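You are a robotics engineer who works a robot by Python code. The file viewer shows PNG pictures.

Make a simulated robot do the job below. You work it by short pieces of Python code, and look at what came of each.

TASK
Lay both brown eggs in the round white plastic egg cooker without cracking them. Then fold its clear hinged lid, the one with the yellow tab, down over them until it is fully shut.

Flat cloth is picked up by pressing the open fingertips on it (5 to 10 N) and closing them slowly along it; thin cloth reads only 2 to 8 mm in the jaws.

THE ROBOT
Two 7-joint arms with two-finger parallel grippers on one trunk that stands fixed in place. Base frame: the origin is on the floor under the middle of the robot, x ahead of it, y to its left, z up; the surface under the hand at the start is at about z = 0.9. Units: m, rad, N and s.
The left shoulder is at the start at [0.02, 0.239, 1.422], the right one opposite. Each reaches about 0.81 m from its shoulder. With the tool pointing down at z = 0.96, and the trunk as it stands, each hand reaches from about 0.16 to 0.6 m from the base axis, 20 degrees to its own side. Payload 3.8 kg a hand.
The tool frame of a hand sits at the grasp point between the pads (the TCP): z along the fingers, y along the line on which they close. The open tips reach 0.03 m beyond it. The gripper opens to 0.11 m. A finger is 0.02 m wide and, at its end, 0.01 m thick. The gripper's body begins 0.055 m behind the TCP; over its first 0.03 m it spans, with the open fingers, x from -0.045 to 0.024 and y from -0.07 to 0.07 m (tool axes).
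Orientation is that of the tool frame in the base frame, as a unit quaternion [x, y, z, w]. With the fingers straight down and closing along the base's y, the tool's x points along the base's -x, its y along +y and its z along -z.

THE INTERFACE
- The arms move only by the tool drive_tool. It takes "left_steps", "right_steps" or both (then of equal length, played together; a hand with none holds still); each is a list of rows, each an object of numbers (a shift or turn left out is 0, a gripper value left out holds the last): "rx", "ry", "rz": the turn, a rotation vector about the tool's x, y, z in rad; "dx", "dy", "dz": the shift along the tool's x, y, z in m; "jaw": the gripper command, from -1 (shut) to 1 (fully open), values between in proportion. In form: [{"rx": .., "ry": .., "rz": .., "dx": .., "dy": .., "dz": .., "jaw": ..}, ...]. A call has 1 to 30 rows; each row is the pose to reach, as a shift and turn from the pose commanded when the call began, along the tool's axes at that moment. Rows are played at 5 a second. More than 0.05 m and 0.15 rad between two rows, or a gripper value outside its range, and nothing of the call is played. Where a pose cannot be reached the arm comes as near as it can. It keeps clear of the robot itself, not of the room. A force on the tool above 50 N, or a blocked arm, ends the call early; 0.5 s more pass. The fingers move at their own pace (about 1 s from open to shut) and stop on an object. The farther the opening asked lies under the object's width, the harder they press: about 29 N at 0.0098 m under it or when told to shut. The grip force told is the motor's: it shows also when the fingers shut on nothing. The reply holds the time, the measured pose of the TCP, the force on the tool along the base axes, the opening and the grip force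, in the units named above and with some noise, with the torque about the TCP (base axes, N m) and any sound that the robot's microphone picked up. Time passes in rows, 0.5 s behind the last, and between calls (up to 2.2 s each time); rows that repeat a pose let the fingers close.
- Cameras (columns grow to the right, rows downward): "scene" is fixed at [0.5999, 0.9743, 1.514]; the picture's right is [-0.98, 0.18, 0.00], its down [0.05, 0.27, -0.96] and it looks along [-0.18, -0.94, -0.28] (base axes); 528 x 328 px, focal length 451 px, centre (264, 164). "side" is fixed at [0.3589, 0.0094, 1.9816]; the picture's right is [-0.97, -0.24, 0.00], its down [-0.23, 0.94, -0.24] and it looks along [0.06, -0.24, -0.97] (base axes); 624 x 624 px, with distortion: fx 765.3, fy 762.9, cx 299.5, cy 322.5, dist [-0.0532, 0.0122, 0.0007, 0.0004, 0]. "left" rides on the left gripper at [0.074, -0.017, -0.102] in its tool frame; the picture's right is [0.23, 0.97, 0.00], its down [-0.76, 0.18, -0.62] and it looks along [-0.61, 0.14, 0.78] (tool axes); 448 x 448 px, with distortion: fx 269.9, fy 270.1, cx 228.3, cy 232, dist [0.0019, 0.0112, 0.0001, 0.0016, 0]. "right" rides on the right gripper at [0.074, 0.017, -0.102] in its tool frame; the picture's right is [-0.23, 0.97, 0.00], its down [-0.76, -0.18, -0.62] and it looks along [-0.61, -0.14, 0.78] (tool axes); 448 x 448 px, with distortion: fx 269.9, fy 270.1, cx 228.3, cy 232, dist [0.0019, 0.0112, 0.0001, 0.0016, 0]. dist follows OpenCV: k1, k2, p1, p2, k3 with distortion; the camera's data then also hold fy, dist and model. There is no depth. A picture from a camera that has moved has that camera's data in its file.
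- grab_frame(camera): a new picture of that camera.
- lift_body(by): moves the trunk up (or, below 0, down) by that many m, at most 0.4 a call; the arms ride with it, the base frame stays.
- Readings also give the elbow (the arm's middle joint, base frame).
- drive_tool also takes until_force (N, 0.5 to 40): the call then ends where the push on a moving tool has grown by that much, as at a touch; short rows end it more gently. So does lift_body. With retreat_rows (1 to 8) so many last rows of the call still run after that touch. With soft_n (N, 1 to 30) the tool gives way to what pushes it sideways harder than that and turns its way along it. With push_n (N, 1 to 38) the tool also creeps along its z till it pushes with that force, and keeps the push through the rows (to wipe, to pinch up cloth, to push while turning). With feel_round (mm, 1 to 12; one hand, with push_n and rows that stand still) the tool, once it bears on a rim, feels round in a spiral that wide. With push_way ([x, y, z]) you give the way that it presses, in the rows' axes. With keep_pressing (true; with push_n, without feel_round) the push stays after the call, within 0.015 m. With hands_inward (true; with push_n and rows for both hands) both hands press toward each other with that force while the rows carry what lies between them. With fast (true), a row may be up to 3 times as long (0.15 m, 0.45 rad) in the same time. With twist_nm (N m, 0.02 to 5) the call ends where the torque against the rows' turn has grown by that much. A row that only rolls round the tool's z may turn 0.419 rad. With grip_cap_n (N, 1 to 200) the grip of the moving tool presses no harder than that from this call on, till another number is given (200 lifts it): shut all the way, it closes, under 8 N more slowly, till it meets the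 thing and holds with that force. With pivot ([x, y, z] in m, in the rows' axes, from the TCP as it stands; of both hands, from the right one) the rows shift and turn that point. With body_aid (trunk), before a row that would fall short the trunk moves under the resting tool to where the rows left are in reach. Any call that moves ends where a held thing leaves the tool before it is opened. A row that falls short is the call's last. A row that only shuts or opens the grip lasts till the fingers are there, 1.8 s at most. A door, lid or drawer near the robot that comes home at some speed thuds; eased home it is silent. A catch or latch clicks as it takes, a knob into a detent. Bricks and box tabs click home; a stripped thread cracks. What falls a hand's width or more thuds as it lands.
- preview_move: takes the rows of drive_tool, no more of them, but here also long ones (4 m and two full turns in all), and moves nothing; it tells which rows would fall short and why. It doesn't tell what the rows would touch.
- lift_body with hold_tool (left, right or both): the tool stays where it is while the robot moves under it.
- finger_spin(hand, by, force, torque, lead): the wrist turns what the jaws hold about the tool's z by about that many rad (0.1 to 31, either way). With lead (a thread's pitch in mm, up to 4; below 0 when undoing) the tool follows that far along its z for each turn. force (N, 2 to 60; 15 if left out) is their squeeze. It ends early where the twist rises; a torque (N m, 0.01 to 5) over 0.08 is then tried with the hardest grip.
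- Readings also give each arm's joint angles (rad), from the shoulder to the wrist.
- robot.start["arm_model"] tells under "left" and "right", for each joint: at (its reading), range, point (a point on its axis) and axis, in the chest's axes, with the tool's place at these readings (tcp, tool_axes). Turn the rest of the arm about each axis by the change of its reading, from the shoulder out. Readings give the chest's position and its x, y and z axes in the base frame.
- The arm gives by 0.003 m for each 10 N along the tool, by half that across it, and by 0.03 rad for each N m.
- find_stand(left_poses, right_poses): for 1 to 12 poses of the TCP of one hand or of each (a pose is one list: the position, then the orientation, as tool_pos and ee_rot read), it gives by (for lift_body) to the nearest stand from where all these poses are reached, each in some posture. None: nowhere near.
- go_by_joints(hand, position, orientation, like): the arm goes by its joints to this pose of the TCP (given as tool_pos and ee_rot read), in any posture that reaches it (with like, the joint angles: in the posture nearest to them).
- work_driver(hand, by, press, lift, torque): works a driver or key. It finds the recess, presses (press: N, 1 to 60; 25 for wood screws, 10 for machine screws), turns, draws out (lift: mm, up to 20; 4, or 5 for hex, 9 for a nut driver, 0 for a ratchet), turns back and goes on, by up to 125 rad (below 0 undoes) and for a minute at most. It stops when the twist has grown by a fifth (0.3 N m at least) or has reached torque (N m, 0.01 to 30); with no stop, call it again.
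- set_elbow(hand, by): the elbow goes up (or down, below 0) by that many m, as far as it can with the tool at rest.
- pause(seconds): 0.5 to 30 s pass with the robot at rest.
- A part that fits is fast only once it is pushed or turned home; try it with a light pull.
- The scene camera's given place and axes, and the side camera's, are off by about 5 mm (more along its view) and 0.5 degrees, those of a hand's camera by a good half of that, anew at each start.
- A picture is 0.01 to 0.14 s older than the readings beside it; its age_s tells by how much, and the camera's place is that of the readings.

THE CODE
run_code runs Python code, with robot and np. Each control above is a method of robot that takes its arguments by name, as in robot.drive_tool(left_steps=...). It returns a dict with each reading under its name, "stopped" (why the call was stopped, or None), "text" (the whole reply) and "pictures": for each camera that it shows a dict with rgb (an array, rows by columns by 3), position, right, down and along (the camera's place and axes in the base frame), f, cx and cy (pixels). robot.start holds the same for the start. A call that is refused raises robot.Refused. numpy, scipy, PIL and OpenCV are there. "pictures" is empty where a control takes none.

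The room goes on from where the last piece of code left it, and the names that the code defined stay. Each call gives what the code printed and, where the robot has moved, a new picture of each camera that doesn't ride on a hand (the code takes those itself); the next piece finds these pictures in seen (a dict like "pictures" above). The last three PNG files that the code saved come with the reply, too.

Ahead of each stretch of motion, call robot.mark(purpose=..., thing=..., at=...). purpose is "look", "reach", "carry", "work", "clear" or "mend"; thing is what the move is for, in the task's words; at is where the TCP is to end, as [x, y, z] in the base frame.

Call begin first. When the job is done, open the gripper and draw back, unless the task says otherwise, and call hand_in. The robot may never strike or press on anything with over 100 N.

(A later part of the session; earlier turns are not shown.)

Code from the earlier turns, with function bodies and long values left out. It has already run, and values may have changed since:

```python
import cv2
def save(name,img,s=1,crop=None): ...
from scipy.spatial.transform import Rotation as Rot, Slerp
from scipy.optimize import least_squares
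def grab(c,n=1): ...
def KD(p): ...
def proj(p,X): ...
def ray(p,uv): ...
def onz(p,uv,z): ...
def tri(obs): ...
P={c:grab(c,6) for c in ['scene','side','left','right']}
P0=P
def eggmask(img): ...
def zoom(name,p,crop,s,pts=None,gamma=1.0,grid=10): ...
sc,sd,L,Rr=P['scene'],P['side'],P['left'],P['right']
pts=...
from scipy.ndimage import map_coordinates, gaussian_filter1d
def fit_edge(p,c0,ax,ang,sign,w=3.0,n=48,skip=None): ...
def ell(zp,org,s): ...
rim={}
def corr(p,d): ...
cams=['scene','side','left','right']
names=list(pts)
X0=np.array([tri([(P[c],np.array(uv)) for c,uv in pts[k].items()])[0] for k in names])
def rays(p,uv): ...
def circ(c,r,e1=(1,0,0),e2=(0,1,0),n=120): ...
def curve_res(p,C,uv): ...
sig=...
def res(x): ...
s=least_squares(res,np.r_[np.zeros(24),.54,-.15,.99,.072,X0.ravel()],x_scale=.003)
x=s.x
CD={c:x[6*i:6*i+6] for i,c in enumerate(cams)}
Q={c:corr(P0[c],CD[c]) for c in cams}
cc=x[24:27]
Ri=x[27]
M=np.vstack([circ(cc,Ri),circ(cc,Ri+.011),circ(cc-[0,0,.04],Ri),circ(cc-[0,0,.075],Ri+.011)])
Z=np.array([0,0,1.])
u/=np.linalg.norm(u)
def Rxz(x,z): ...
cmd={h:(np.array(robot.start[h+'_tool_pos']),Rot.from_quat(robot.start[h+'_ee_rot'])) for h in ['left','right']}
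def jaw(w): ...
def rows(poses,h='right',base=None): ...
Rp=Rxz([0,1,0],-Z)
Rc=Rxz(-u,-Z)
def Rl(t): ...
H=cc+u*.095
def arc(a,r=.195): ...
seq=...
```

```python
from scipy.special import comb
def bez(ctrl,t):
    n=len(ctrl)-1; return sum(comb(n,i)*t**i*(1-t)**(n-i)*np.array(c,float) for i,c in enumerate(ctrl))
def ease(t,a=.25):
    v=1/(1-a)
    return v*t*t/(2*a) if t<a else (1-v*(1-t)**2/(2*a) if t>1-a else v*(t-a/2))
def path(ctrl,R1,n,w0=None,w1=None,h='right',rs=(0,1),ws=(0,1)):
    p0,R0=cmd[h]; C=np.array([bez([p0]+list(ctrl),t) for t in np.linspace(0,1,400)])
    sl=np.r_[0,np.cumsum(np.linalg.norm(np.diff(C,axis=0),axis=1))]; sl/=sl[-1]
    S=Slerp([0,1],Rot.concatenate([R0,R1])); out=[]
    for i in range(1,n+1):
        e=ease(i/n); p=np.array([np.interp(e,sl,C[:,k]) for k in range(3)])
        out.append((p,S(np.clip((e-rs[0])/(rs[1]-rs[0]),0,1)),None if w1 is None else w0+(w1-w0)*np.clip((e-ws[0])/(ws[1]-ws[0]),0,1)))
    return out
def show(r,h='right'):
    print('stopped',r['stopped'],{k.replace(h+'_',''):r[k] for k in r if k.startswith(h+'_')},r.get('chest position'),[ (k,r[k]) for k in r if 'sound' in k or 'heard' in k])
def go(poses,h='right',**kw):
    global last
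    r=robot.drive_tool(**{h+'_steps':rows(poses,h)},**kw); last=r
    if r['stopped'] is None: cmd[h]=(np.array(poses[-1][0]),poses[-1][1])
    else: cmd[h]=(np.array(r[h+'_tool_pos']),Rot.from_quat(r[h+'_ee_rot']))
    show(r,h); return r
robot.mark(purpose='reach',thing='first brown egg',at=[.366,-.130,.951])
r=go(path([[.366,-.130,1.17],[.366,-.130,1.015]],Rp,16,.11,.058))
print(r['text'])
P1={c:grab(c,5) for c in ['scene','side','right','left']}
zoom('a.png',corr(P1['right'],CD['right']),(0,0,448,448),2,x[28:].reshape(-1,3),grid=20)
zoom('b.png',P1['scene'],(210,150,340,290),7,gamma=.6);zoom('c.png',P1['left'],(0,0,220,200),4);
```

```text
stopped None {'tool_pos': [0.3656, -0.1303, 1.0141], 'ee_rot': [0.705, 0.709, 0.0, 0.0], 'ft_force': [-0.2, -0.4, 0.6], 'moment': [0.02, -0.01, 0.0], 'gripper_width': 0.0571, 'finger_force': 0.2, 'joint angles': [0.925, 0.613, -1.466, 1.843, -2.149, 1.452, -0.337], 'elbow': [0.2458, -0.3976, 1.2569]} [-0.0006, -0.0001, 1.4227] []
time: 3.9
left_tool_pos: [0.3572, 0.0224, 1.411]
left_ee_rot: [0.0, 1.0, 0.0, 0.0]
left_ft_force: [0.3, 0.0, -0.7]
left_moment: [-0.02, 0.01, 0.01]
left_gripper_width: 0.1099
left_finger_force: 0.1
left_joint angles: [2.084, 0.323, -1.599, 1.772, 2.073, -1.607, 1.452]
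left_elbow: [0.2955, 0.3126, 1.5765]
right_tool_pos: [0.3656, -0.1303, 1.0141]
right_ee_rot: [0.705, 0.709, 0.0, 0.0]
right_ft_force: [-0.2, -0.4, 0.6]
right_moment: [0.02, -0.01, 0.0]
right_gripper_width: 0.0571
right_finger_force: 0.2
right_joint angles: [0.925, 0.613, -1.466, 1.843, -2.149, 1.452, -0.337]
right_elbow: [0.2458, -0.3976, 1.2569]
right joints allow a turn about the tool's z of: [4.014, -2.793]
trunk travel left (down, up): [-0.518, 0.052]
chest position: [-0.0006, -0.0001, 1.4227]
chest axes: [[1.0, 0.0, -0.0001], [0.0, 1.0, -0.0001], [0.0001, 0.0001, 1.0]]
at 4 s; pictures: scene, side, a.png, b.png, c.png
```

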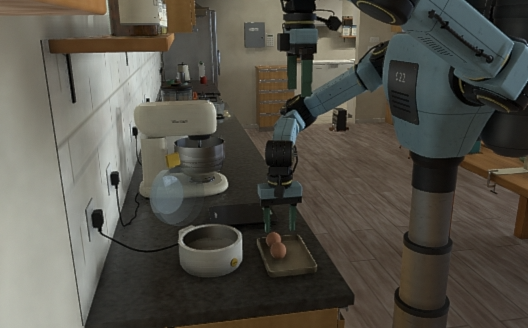

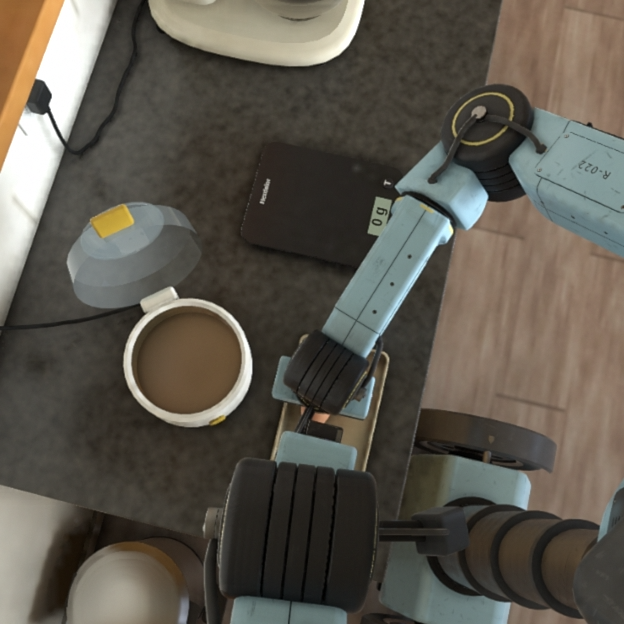

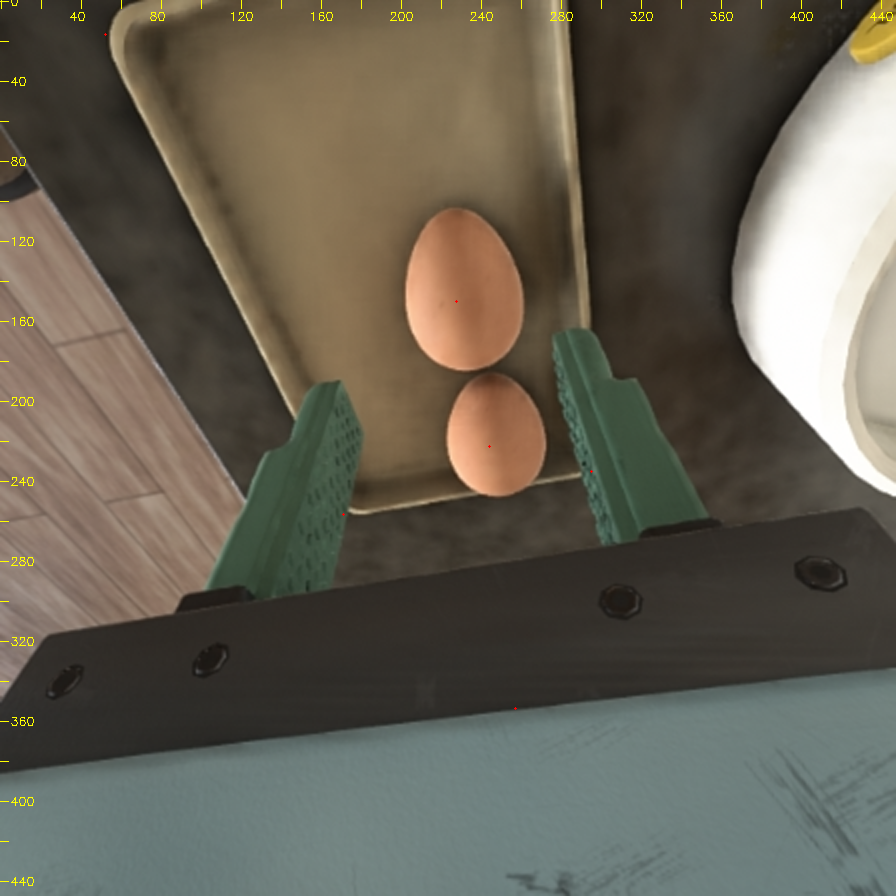

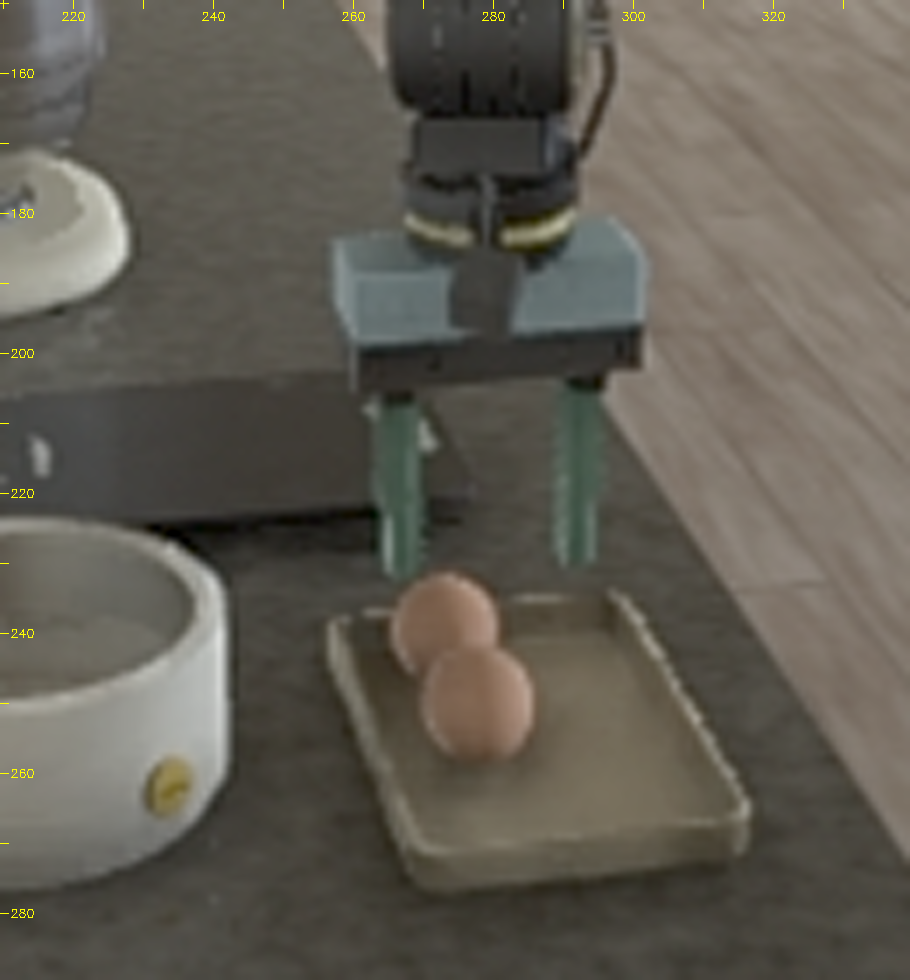

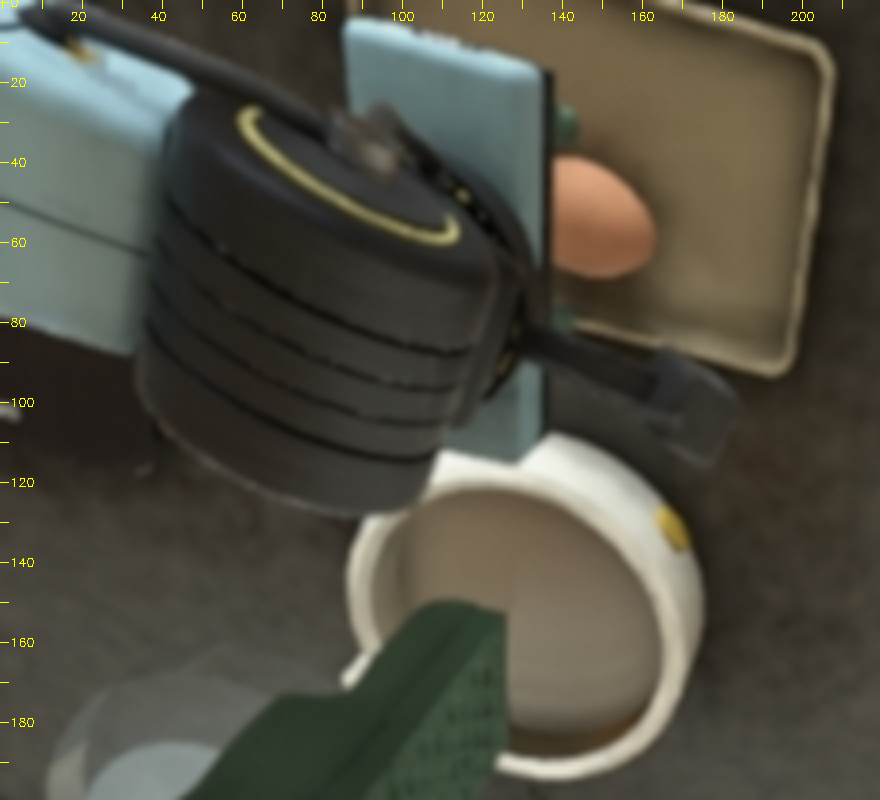

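```python
def eggblobs(p,lo=300):
    f=p['rgb'].astype(float); r_,g,b=f[...,0],f[...,1],f[...,2]
    m=((r_-g)-(g-b)*0.9>9)&(r_>80)
    m=cv2.morphologyEx(m.astype(np.uint8),cv2.MORPH_OPEN,cv2.getStructuringElement(cv2.MORPH_ELLIPSE,(15,15)))
    n,l,st,ce=cv2.connectedComponentsWithStats(m); out=[]
    for i in range(1,n):
        if st[i,4]>lo:
            vv,uu=np.nonzero(l==i); d=rays(p,np.c_[uu,vv]); w=(d@p['along'])**3; dm=(d*w[:,None]).sum(0); dm/=np.linalg.norm(dm)
            out.append((proj(p,p['position']+dm)[0],st[i],(l==i).astype(np.uint8)))
    return out
for b in eggblobs(P1['right']): print(b[:2])
print([b[:2] for b in eggblobs(P0['right'])])
zoom('a.png',P1['right'],(140,90,330,270),6)
tp=np.array(r['right_tool_pos']);tR=Rot.from_quat(r['right_ee_rot']); T1=(tp,tR)
F=np.array([[sx*.01,sy*.02855,.03] for sx in (1,-1) for sy in (1,-1)])
print(proj(P1['right'],tp+tR.apply(F)))
```

```text
(array([231.2196, 147.7275]), array([ 203,  104,   59,   82, 3762], dtype=int32))
(array([  9.6875, 184.7326]), array([  0, 167,  23,  34, 537], dtype=int32))
(array([247.1666, 218.3462]), array([ 223,  188,   50,   61, 2360], dtype=int32))
[(array([283.1488, 115.9714]), array([268, 103,  33,  28, 708], dtype=int32)), (array([246.9668, 124.8093]), array([232, 112,  32,  27, 677], dtype=int32))]
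[[280.191  164.8243]
 [176.0036 187.0895]
 [284.1227 197.2578]
 [187.6122 216.155 ]]
at 4 s; pictures: a.png
```

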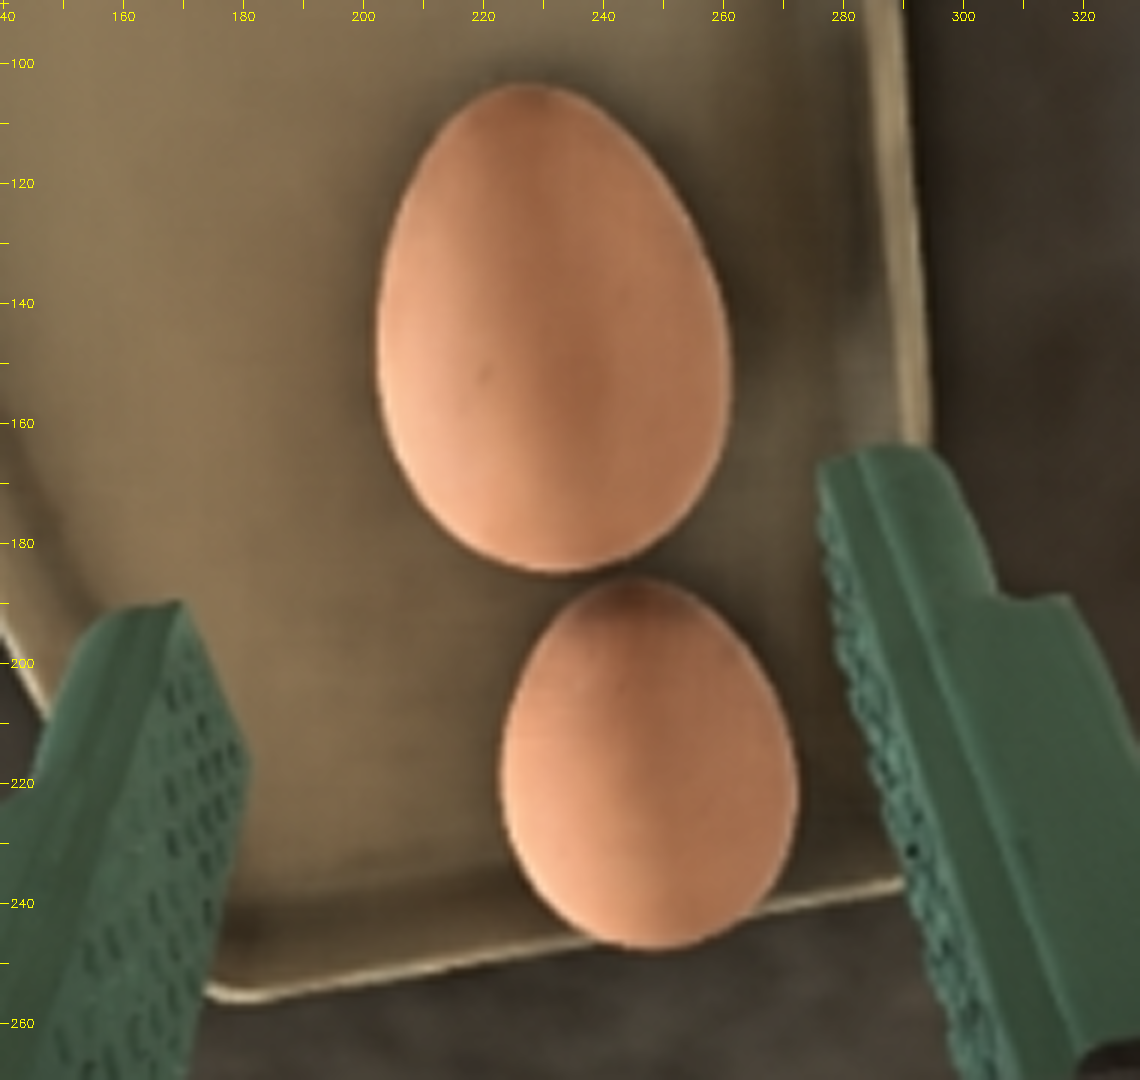

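```python
V={c:(c,P0[c]) for c in cams}; V['r1']=('right',P1['right'])
pts['A']['r1']=(247.3,218.0); pts['B']['r1']=(231.3,147.7); pts['t2']['r1']=(175.5,254.5); pts['t3']['r1']=(61,11)
T0=(np.array(robot.start['right_tool_pos']),Rot.from_quat(robot.start['right_ee_rot']))
def tw(T,v): return T[0]+T[1].apply(v)
known=[('r1',tw(T1,[.0095,.0288,.03]),(275.8,167),.8),('r1',tw(T1,[.0095,-.0288,.03]),(169.8,189.5),.8),('r1',tw(T1,[-.0095,-.0288,.03]),(181.2,217),.8),
('right',tw(T0,[.0095,.0552,.03]),(328.5,155.1),.8),('right',tw(T0,[.0095,-.0552,.03]),(124.7,199.2),.8),
('scene',tw(T1,[.009,.0336,.03]),(266.9,231.8),.5),('scene',tw(T1,[.009,-.0336,.03]),(291.9,230.4),.5)]
def bundle():
    global CD,Q,cc,Ri,XP,x
    names=list(pts)
    X0=np.array([tri([(V[c][1],np.array(uv)) for c,uv in pts[k].items()])[0] for k in names])
    def res(x):
        cd={c:x[6*i:6*i+6] for i,c in enumerate(cams)}
        Q={v:corr(p,cd[c]) for v,(c,p) in V.items()}; r=[cd[c]/sig[c] for c in cams]
        for c in rim: r.append(curve_res(Q[c],circ(x[24:27],x[27]),rim[c])/1.5)
        X=x[28:].reshape(-1,3)
        for k,Xk in zip(names,X):
            for c,uv in pts[k].items(): r.append((proj(Q[c],Xk)[0]-uv)/(.5 if c in cams else 1.2))
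        for v,Xk,uv,sg in known: r.append((proj(Q[v],Xk)[0]-uv)/sg)
        zt=[X[names.index(k),2] for k in ['t1','t2','t3','t4']]; r.append((np.array(zt)-np.mean(zt))/.0005)
        return np.concatenate(r)
    s=least_squares(res,np.r_[np.zeros(24),.549,-.144,.98,.074,X0.ravel()],x_scale=.003)
    x=s.x; CD={c:x[6*i:6*i+6] for i,c in enumerate(cams)}; Q={v:corr(p,CD[c]) for v,(c,p) in V.items()}; cc=x[24:27]; Ri=x[27]
    XP=dict(zip(names,x[28:].reshape(-1,3)))
    print(s.cost,x[:24].reshape(4,6),x[24:28],XP,'sd',np.sqrt(np.diag(np.linalg.inv(s.jac.T@s.jac)))[24:31])
    print([(proj(Q[v],Xk)[0]-uv).round(1) for v,Xk,uv,sg in known])
bundle()
for k,ed in {'B':[(202.3,146),(261.3,152),(227.5,103.5),(233,184.7)],'A':[(223,219),(272.3,220),(245.5,186),(249,247.5)]}.items():
    print(k,[onz(Q['r1'],e,XP[k][2]) for e in ed])
b=eggblobs(P0['side'])
for bb in b:
    vv,uu=np.nonzero(bb[2]); d=rays(Q['side'],np.c_[uu,vv]); W=Q['side']['position']+d*((.932-Q['side']['position'][2])/d[:,2:]); ev,evec=np.linalg.eigh(np.cov(W[:,:2].T)); print(W.mean(0),4*np.sqrt(ev),evec[:,1])
```

```text
70.08405305097227 [[-0.0032  0.0038 -0.0048  0.0106  0.0071 -0.0039]
 [ 0.0001  0.0024 -0.0009  0.0063  0.0007 -0.0014]
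 [-0.0018 -0.0022  0.004  -0.0011  0.0025 -0.0015]
 [ 0.0016 -0.0018  0.0024  0.0035 -0.0005  0.0022]] [ 0.5539 -0.1445  0.9716  0.0745] {'A': array([ 0.3688, -0.1929,  0.9245]), 'B': array([ 0.3689, -0.1284,  0.9236]), 'btn': array([ 0.4981, -0.0783,  0.9261]), 'tab': array([ 0.6424, -0.2498,  1.1649]), 't1': array([ 0.4117, -0.2243,  0.9156]), 't2': array([ 0.2897, -0.225 ,  0.9158]), 't3': array([ 0.2896, -0.0347,  0.9154]), 't4': array([ 0.4109, -0.0339,  0.9159]), 'disp': array([ 0.3441, -0.4276,  0.9182])} sd [0.0008 0.0007 0.0013 0.0003 0.0006 0.0008 0.0015]
[array([2.8, 0.1]), array([ 2.2, -0. ]), array([2.2, 0.4]), array([-3.3, -0.1]), array([-2.9, -1.5]), array([ 0.6, -0. ]), array([-0.3, -0.7])]
B [array([ 0.3484, -0.1229,  0.9236]), array([ 0.3888, -0.1366,  0.9236]), array([ 0.3722, -0.0995,  0.9236]), array([ 0.3633, -0.1581,  0.9236])]
A [array([ 0.3481, -0.188 ,  0.9245]), array([ 0.3892, -0.1984,  0.9245]), array([ 0.3727, -0.1608,  0.9245]), array([ 0.3642, -0.2253,  0.9245])]
[ 0.969  -0.5861  0.932 ] [0.0525 0.1051] [-0.2417  0.9703]
[ 0.3687 -0.1914  0.932 ] [0.0433 0.0571] [0.052  0.9986]
[ 0.3689 -0.1301  0.932 ] [0.0443 0.0482] [0.185  0.9827]
at 4 s; pictures: none, as the robot has not moved
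```

```python
for T,p in [(T0,P0['right']),(T1,P1['right'])]:
    print(T[1].inv().apply(p['position']-T[0]),T[1].inv().apply(np.array([p['right'],p['down'],p['along']])))
for i in range(4):
    g=robot.grab_frame(camera='right'); print(g['pictures']['right']['position'],g['pictures']['right']['along'],[ (k,g[k]) for k in g if k.startswith('right_t')])
print(g['text'])
zoom('a.png',P0['right'],(60,140,400,330),3,tw(T0,[[sx*.01,sy*.055,.03] for sx in (1,-1) for sy in (1,-1)]));
zoom('b.png',P1['right'],(60,140,400,330),3,tw(T1,[[sx*.01,sy*.0286,.03] for sx in (1,-1) for sy in (1,-1)]));
```

```text
[ 0.0738  0.0187 -0.1021] [[-0.2253  0.9744 -0.0019]
 [-0.7618 -0.1774 -0.6232]
 [-0.6075 -0.1388  0.7821]]
[ 0.0745  0.0161 -0.1012] [[-0.2277  0.9737  0.0006]
 [-0.7618 -0.1777 -0.6229]
 [-0.6065 -0.1423  0.7823]]
[ 0.3813 -0.0557  1.1153] [-0.1389 -0.6073 -0.7823] []
[ 0.3813 -0.0557  1.1153] [-0.1389 -0.6073 -0.7823] []
[ 0.3813 -0.0557  1.1153] [-0.1389 -0.6073 -0.7823] []
[ 0.3813 -0.0557  1.1153] [-0.1389 -0.6073 -0.7823] []
taken
at 4 s; pictures: a.png, b.png
```

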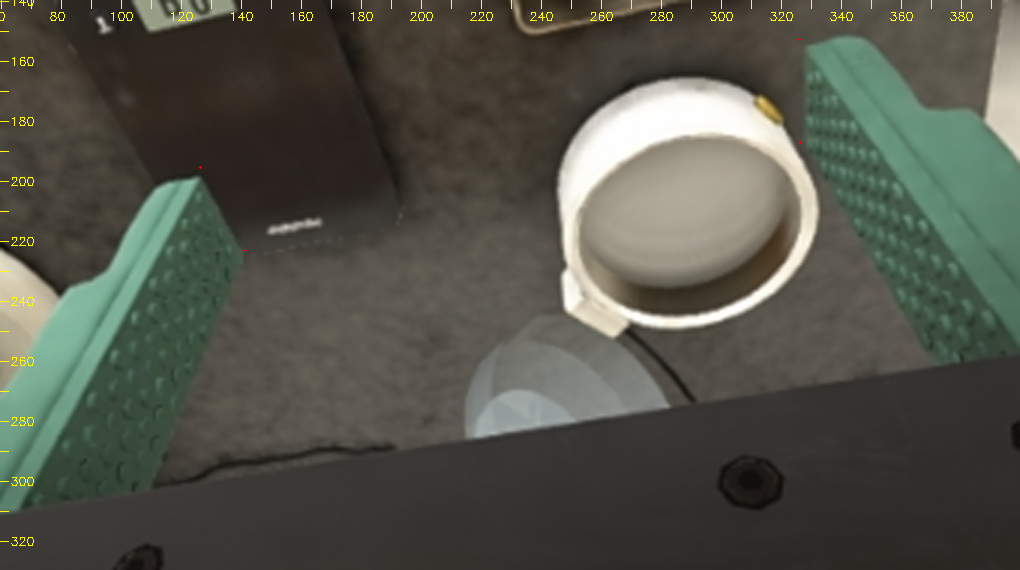

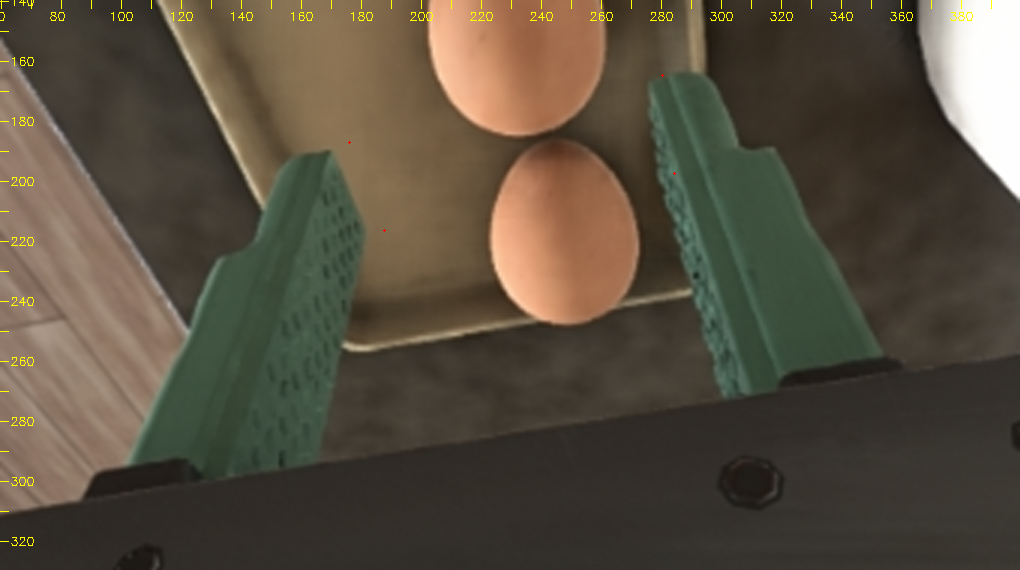

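```python
Mc=np.array([[-.2267,.974,0],[-.7618,-.1773,-.623],[-.6068,-.1412,.7822]])
def handcam(p,T):
    q=dict(p); q['position']=tw(T,[.0742,.0173,-.1018]); q['right'],q['down'],q['along']=T[1].apply(Mc); return q
V['right']=('right',handcam(P0['right'],T0)); V['r1']=('right',handcam(P1['right'],T1))
bundle()
for k,ed in {'B':[(202.3,146),(261.3,152),(227.5,103.5),(233,184.7)],'A':[(223,219),(272.3,220),(245.5,186),(249,247.5)]}.items():
    print(k,[onz(Q['r1'],e,XP[k][2]) for e in ed])
for bb in eggblobs(P1['right'],2000):
    vv,uu=np.nonzero(bb[2]); d=rays(Q['r1'],np.c_[uu,vv]); W=Q['r1']['position']+d*((.924-Q['r1']['position'][2])/d[:,2:])
    for y in np.arange(W[:,1].min(),W[:,1].max(),.004):
        m=abs(W[:,1]-y-.001)<.001; print(round(y+.001,4),round(np.ptp(W[m,0]),4),round((W[m,0].min()+W[m,0].max())/2,4))
    print()
```

```text
45.50837345951709 [[-0.0033  0.0037 -0.0064  0.0107  0.0074 -0.005 ]
 [-0.      0.0021 -0.0018  0.0054  0.001  -0.0021]
 [-0.0023 -0.0019  0.0039 -0.0007  0.0035 -0.0016]
 [ 0.001  -0.0021  0.002   0.0057 -0.0039  0.0005]] [ 0.555  -0.1458  0.9709  0.0747] {'A': array([ 0.3696, -0.1943,  0.9236]), 'B': array([ 0.3697, -0.1296,  0.9223]), 'btn': array([ 0.4991, -0.0795,  0.9253]), 'tab': array([ 0.6433, -0.2511,  1.1649]), 't1': array([ 0.4124, -0.2257,  0.9146]), 't2': array([ 0.2902, -0.2264,  0.9149]), 't3': array([ 0.2902, -0.0353,  0.9144]), 't4': array([ 0.4118, -0.0348,  0.9149]), 'disp': array([ 0.3446, -0.4295,  0.917 ])} sd [0.0008 0.0007 0.0013 0.0003 0.0006 0.0008 0.0015]
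[array([ 0. , -0.3]), array([ 0.1, -0.5]), array([ 0.2, -0.3]), array([0.3, 0.4]), array([ 0.5, -0.8]), array([ 0.9, -0.1]), array([-0.1, -0.8])]
B [array([ 0.3495, -0.124 ,  0.9223]), array([ 0.3904, -0.1378,  0.9223]), array([ 0.3735, -0.1003,  0.9223]), array([ 0.3647, -0.1596,  0.9223])]
A [array([ 0.3494, -0.1897,  0.9236]), array([ 0.391 , -0.2003,  0.9236]), array([ 0.3742, -0.1622,  0.9236]), array([ 0.3657, -0.2275,  0.9236])]
-0.1585 0.0145 0.3682
-0.1545 0.0269 0.3688
-0.1505 0.0336 0.3685
-0.1465 0.0373 0.3687
-0.1425 0.0398 0.3688
-0.1385 0.0418 0.3692
-0.1345 0.0425 0.3694
-0.1305 0.0423 0.3694
-0.1265 0.0411 0.3698
-0.1225 0.039 0.37
-0.1185 0.0372 0.3701
-0.1145 0.0339 0.3703
-0.1105 0.0298 0.3702
-0.1065 0.0241 0.3706
-0.1025 0.0175 0.3711

-0.227 0.0116 0.3696
-0.223 0.0237 0.3687
-0.219 0.0318 0.3689
-0.215 0.035 0.3686
-0.211 0.0384 0.3693
-0.207 0.0408 0.3695
-0.203 0.0414 0.3697
-0.199 0.0425 0.3696
-0.195 0.0424 0.37
-0.191 0.0419 0.3699
-0.187 0.0398 0.3698
-0.183 0.0376 0.3705
-0.179 0.0355 0.3704
-0.175 0.0319 0.3703
-0.171 0.028 0.3711
-0.167 0.0205 0.3707
-0.163 0.0048 0.3678
at 4 s; pictures: none, as the robot has not moved
```

```python
gB=np.array([.3696,-.1313,.9425])
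robot.mark(purpose='reach',thing='first brown egg',at=gB.tolist())
r=go(path([gB+[0,0,.04],gB],Rp,7,.054,.054))
P2={c:grab(c,2) for c in ['scene','right']}
zoom('a.png',P2['right'],(0,0,448,448),2,grid=20)
zoom('b.png',P2['scene'],(210,170,340,290),7,gamma=.6);
```

```text
stopped None {'tool_pos': [0.3694, -0.1316, 0.9425], 'ee_rot': [0.705, 0.709, 0.0, 0.0], 'ft_force': [0.7, 0.9, -0.4], 'moment': [0.02, -0.04, 0.01], 'gripper_width': 0.0542, 'finger_force': 0.0, 'joint angles': [0.84, 0.548, -1.515, 1.637, -2.227, 1.302, -0.412], 'elbow': [0.2369, -0.3803, 1.2294]} [-0.0007, -0.0002, 1.4227] []
at 6 s; pictures: scene, side, a.png, b.png
```

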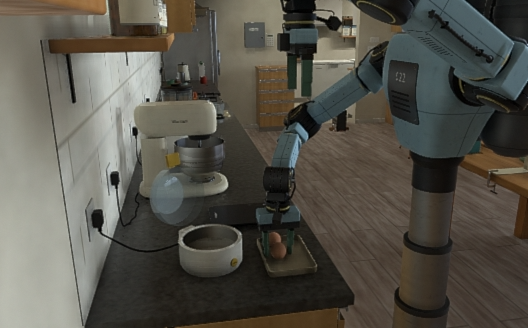

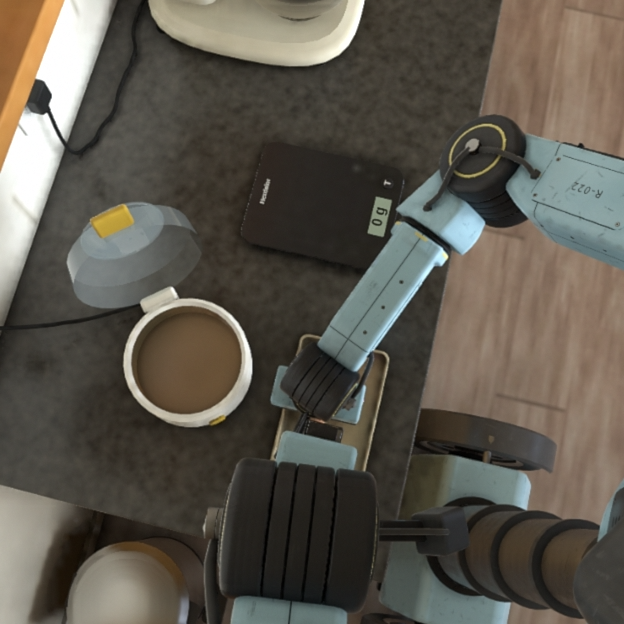

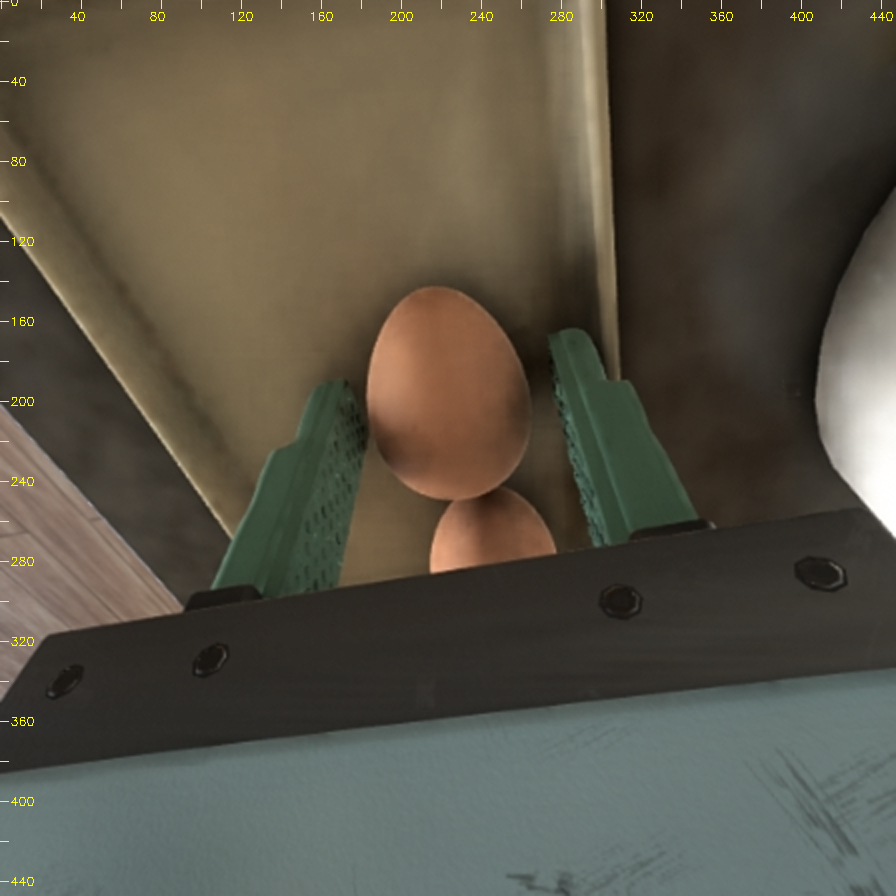

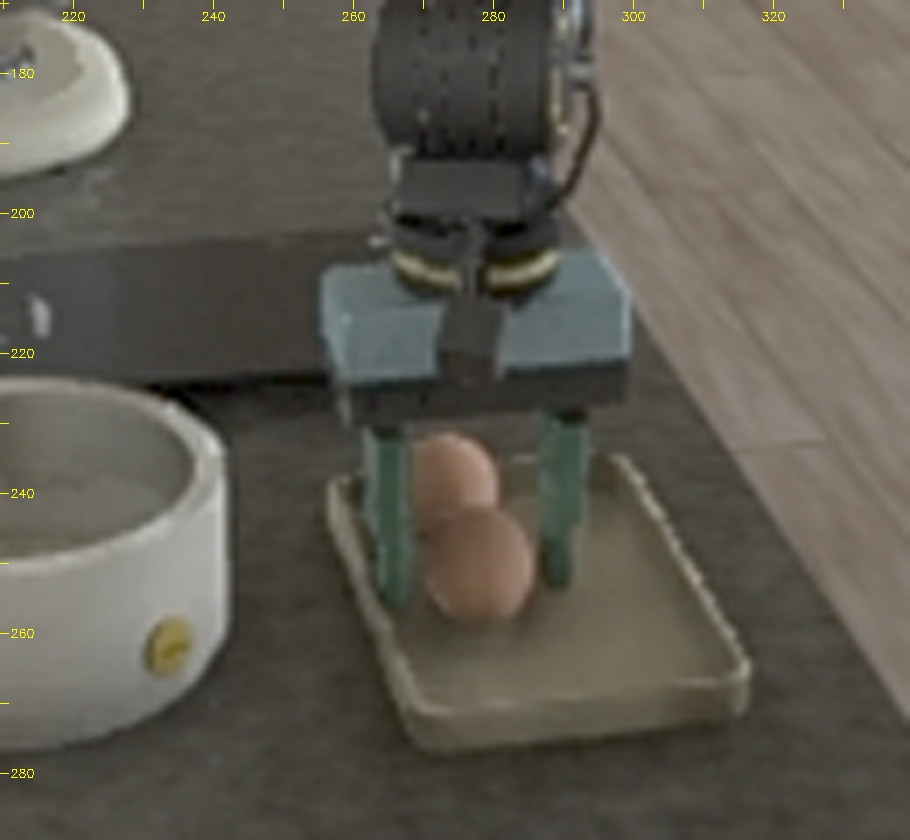

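```python
def TT(r): return (np.array(r['right_tool_pos']),Rot.from_quat(r['right_ee_rot']))
def hc(n=2): return corr(handcam(grab('right',n),TT(last)),CD['right'])
q2=corr(handcam(P2['right'],TT(last)),CD['right']); print(proj(q2,XP['B']),tri([(Q['r1'],np.array(pts['B']['r1'])),(q2,np.array([223.3,197.5]))]))
r=go([(cmd['right'][0],cmd['right'][1],0.0)],grip_cap_n=6)
print([l for l in r['text'].split('\n') if not l.startswith('left')])
zoom('a.png',hc(),(0,0,448,448),2,grid=20);
```

```text
[[225.0471 199.8217]] (array([ 0.3687, -0.1321,  0.916 ]), [array([-0.7, -0.1]), array([1.1, 0.2])])
stopped None {'tool_pos': [0.3709, -0.1321, 0.9438], 'ee_rot': [0.708, 0.706, 0.0, 0.0], 'ft_force': [0.1, -1.0, 1.6], 'mean force': [0.06, -0.05, -0.06], 'moment': [0.0, 0.02, 0.02], 'gripper_width': 0.0413, 'finger_force': 6.6, 'joint angles': [0.84, 0.548, -1.513, 1.641, -2.227, 1.304, -0.405], 'elbow': [0.2376, -0.3817, 1.2292]} [-0.0008, -0.0002, 1.4227] []
['time: 6.8', 'right_tool_pos: [0.3709, -0.1321, 0.9438]', 'right_ee_rot: [0.708, 0.706, 0.0, 0.0]', 'right_ft_force: [0.1, -1.0, 1.6]', 'right_mean force: [0.06, -0.05, -0.06]', 'right_moment: [0.0, 0.02, 0.02]', 'right_gripper_width: 0.0413', 'right_finger_force: 6.6', 'right_joint angles: [0.84, 0.548, -1.513, 1.641, -2.227, 1.304, -0.405]', 'right_elbow: [0.2376, -0.3817, 1.2292]', "right joints allow a turn about the tool's z of: [4.014, -2.793]", 'trunk travel left (down, up): [-0.518, 0.052]', 'chest position: [-0.0008, -0.0002, 1.4227]', 'chest axes: [[1.0, 0.0, 0.0001], [0.0, 1.0, 0.0], [-0.0001, 0.0, 1.0]]']
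at 7 s; pictures: scene, side, a.png
```

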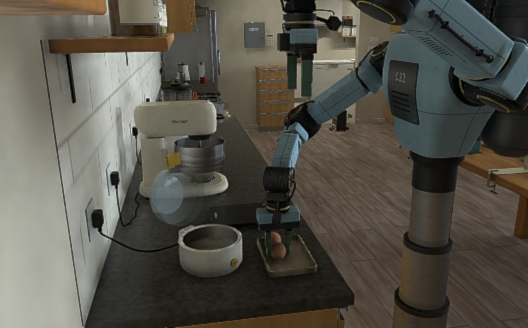

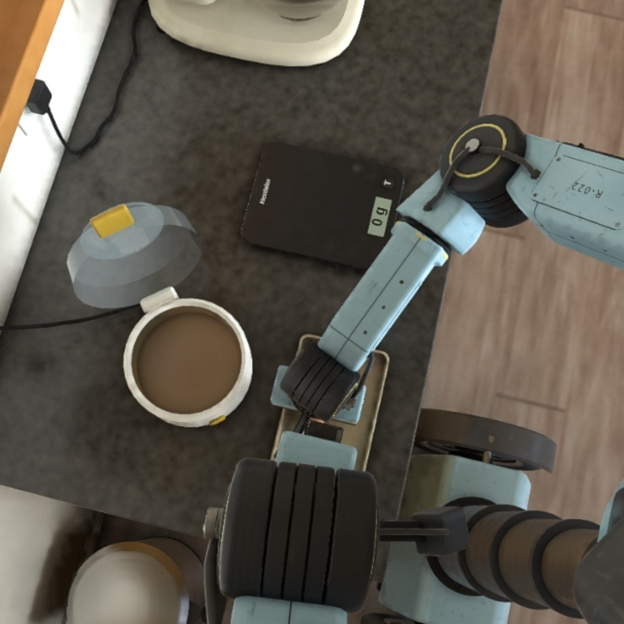

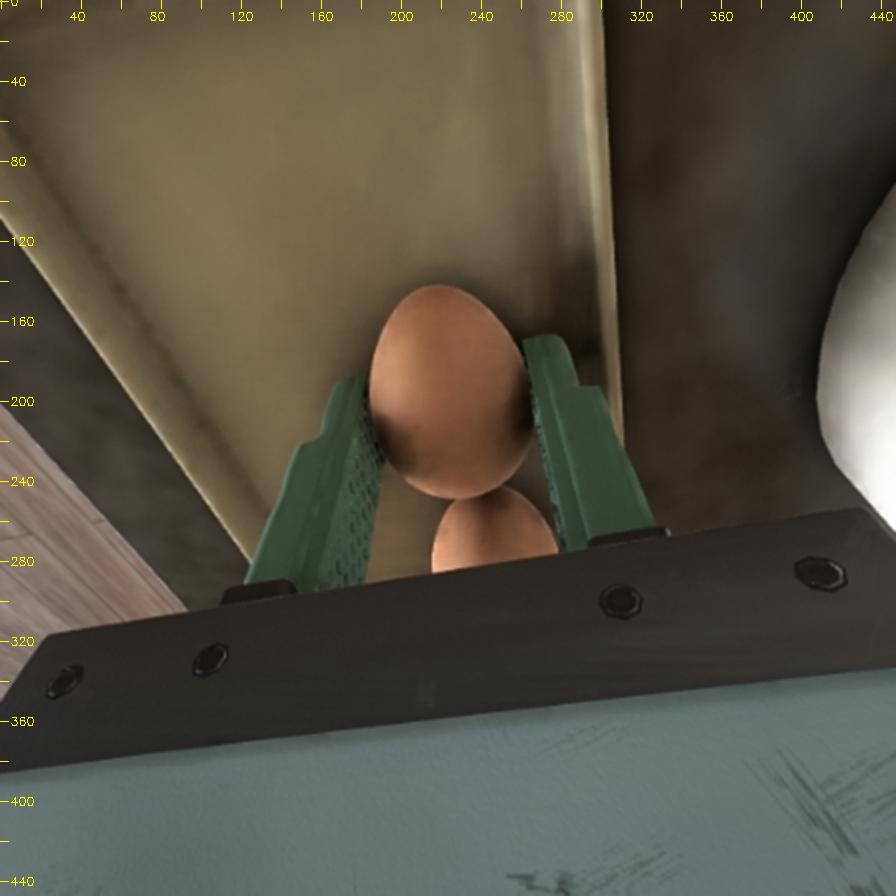

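```python
u=XP['tab']-XP['btn']; u[2]=0; u/=np.linalg.norm(u); hx=np.cross(Z,u); Rc=Rxz(-u,-Z); print(u)
def atz(p,z): return np.array([p[0],p[1],z])
p1=cc+u*.036
robot.mark(purpose='carry',thing='first brown egg',at=atz(p1,.976).tolist())
ps=path([atz(gB,1.09),atz(p1,1.11),atz(p1,.995)],Rc,16,rs=(.12,.9))
print(robot.preview_move(right_steps=rows(ps+[(atz(p1,.97),Rc)]))['text'])
r=go(ps)
q3=hc(4); T3=TT(last)
zoom('a.png',q3,(0,0,448,448),2,np.vstack([circ(cc,Ri),circ(cc-[0,0,.035],Ri)]),grid=20);
zoom('b.png',grab('scene',2),(140,140,330,290),6,gamma=.6);
```

```text
[ 0.6433 -0.7656  0.    ]
every row is in reach
stopped None {'tool_pos': [0.5785, -0.1735, 0.9939], 'ee_rot': [0.423, 0.906, 0.003, 0.001], 'ft_force': [0.6, -0.3, -0.1], 'moment': [-0.01, -0.02, -0.01], 'gripper_width': 0.0413, 'finger_force': 6.2, 'joint angles': [1.131, 0.182, -1.438, 0.602, -1.861, 1.241, -1.827], 'elbow': [0.3137, -0.2685, 1.2851]} [-0.0007, -0.0002, 1.4227] []
at 10 s; pictures: scene, side, a.png, b.png
```

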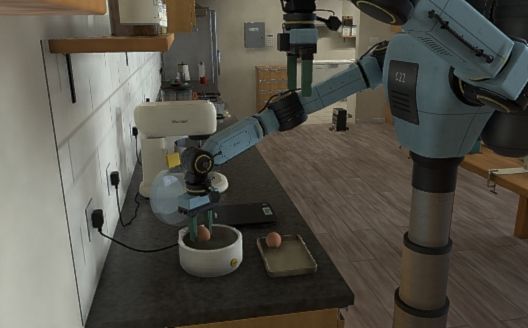

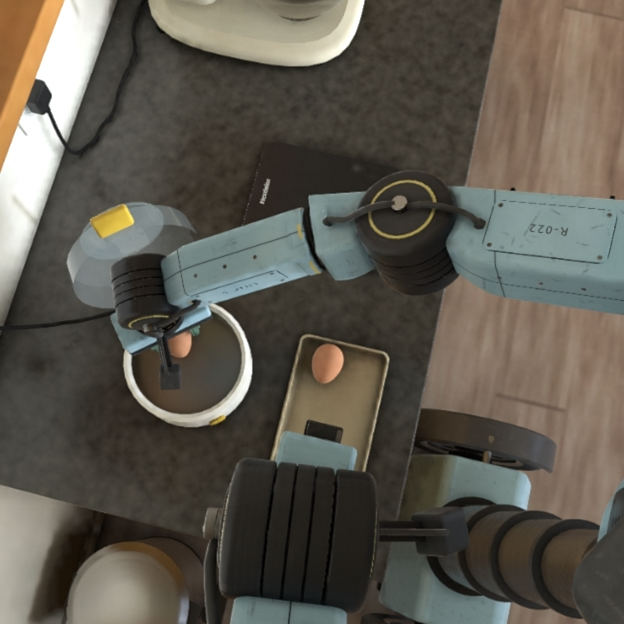

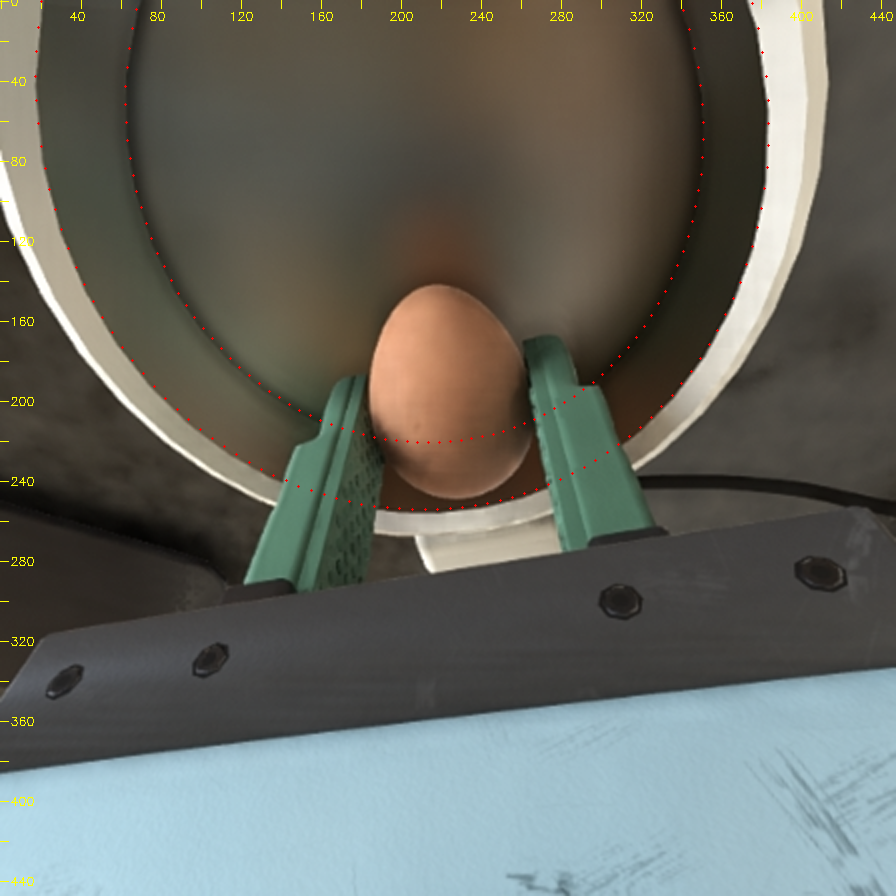

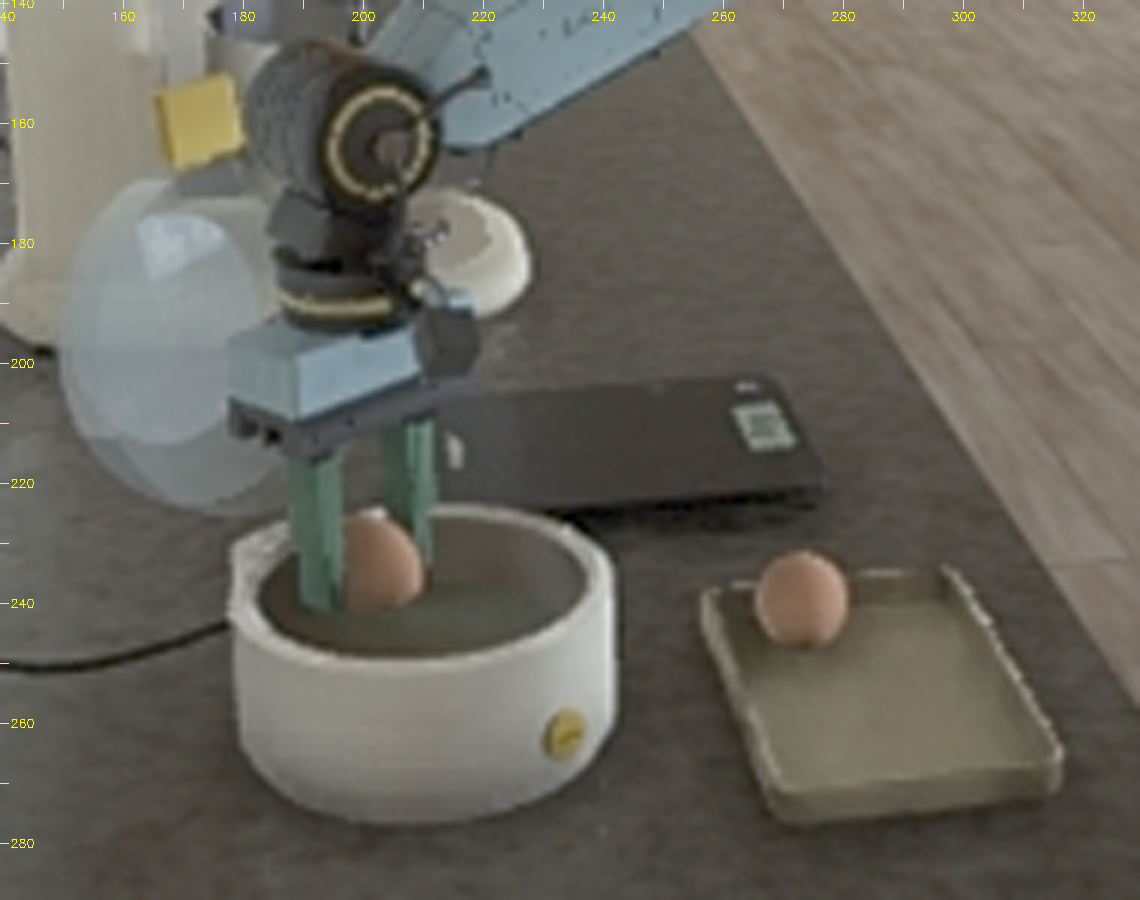

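```python
zs=[.991,.9865,.983,.9808]+list(np.arange(.9795,.9715,-.001))
r=go([(atz(p1,z),Rc) for z in zs],until_force=2)
print([l for l in r['text'].split('\n') if not l.startswith('left')])
zoom('a.png',hc(),(0,0,448,448),2,np.vstack([circ(cc,Ri),circ(cc-[0,0,.035],Ri)]),grid=20);
```

```text
stopped stopped in row 8 (right hand): the force on the tool changed by as much as was asked; the commanded pose now lies on the row's line, as far along as the tool got {'tool_pos': [0.5768, -0.1722, 0.9786], 'ee_rot': [0.423, 0.906, 0.003, 0.001], 'ft_force': [0.1, -0.7, 0.9], 'moment': [0.0, -0.05, 0.0], 'gripper_width': 0.0413, 'finger_force': 6.2, 'joint angles': [1.114, 0.129, -1.436, 0.494, -1.854, 1.204, -1.881], 'elbow': [0.3128, -0.2514, 1.2832]} [-0.0008, -0.0002, 1.4227] []
['time: 12.6', 'right_tool_pos: [0.5768, -0.1722, 0.9786]', 'right_ee_rot: [0.423, 0.906, 0.003, 0.001]', 'right_ft_force: [0.1, -0.7, 0.9]', 'right_moment: [0.0, -0.05, 0.0]', 'right_gripper_width: 0.0413', 'right_finger_force: 6.2', 'right_joint angles: [1.114, 0.129, -1.436, 0.494, -1.854, 1.204, -1.881]', 'right_elbow: [0.3128, -0.2514, 1.2832]', "right joints allow a turn about the tool's z of: [4.887, -1.047]", 'trunk travel left (down, up): [-0.519, 0.051]', 'chest position: [-0.0008, -0.0002, 1.4227]', 'chest axes: [[1.0, 0.0, 0.0001], [0.0, 1.0, 0.0], [-0.0001, 0.0, 1.0]]', "stopped in row 8 (right hand): the force on the tool changed by as much as was asked; the commanded pose now lies on the row's line, as far along as the tool got"]
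at 13 s; pictures: scene, side, a.png
```

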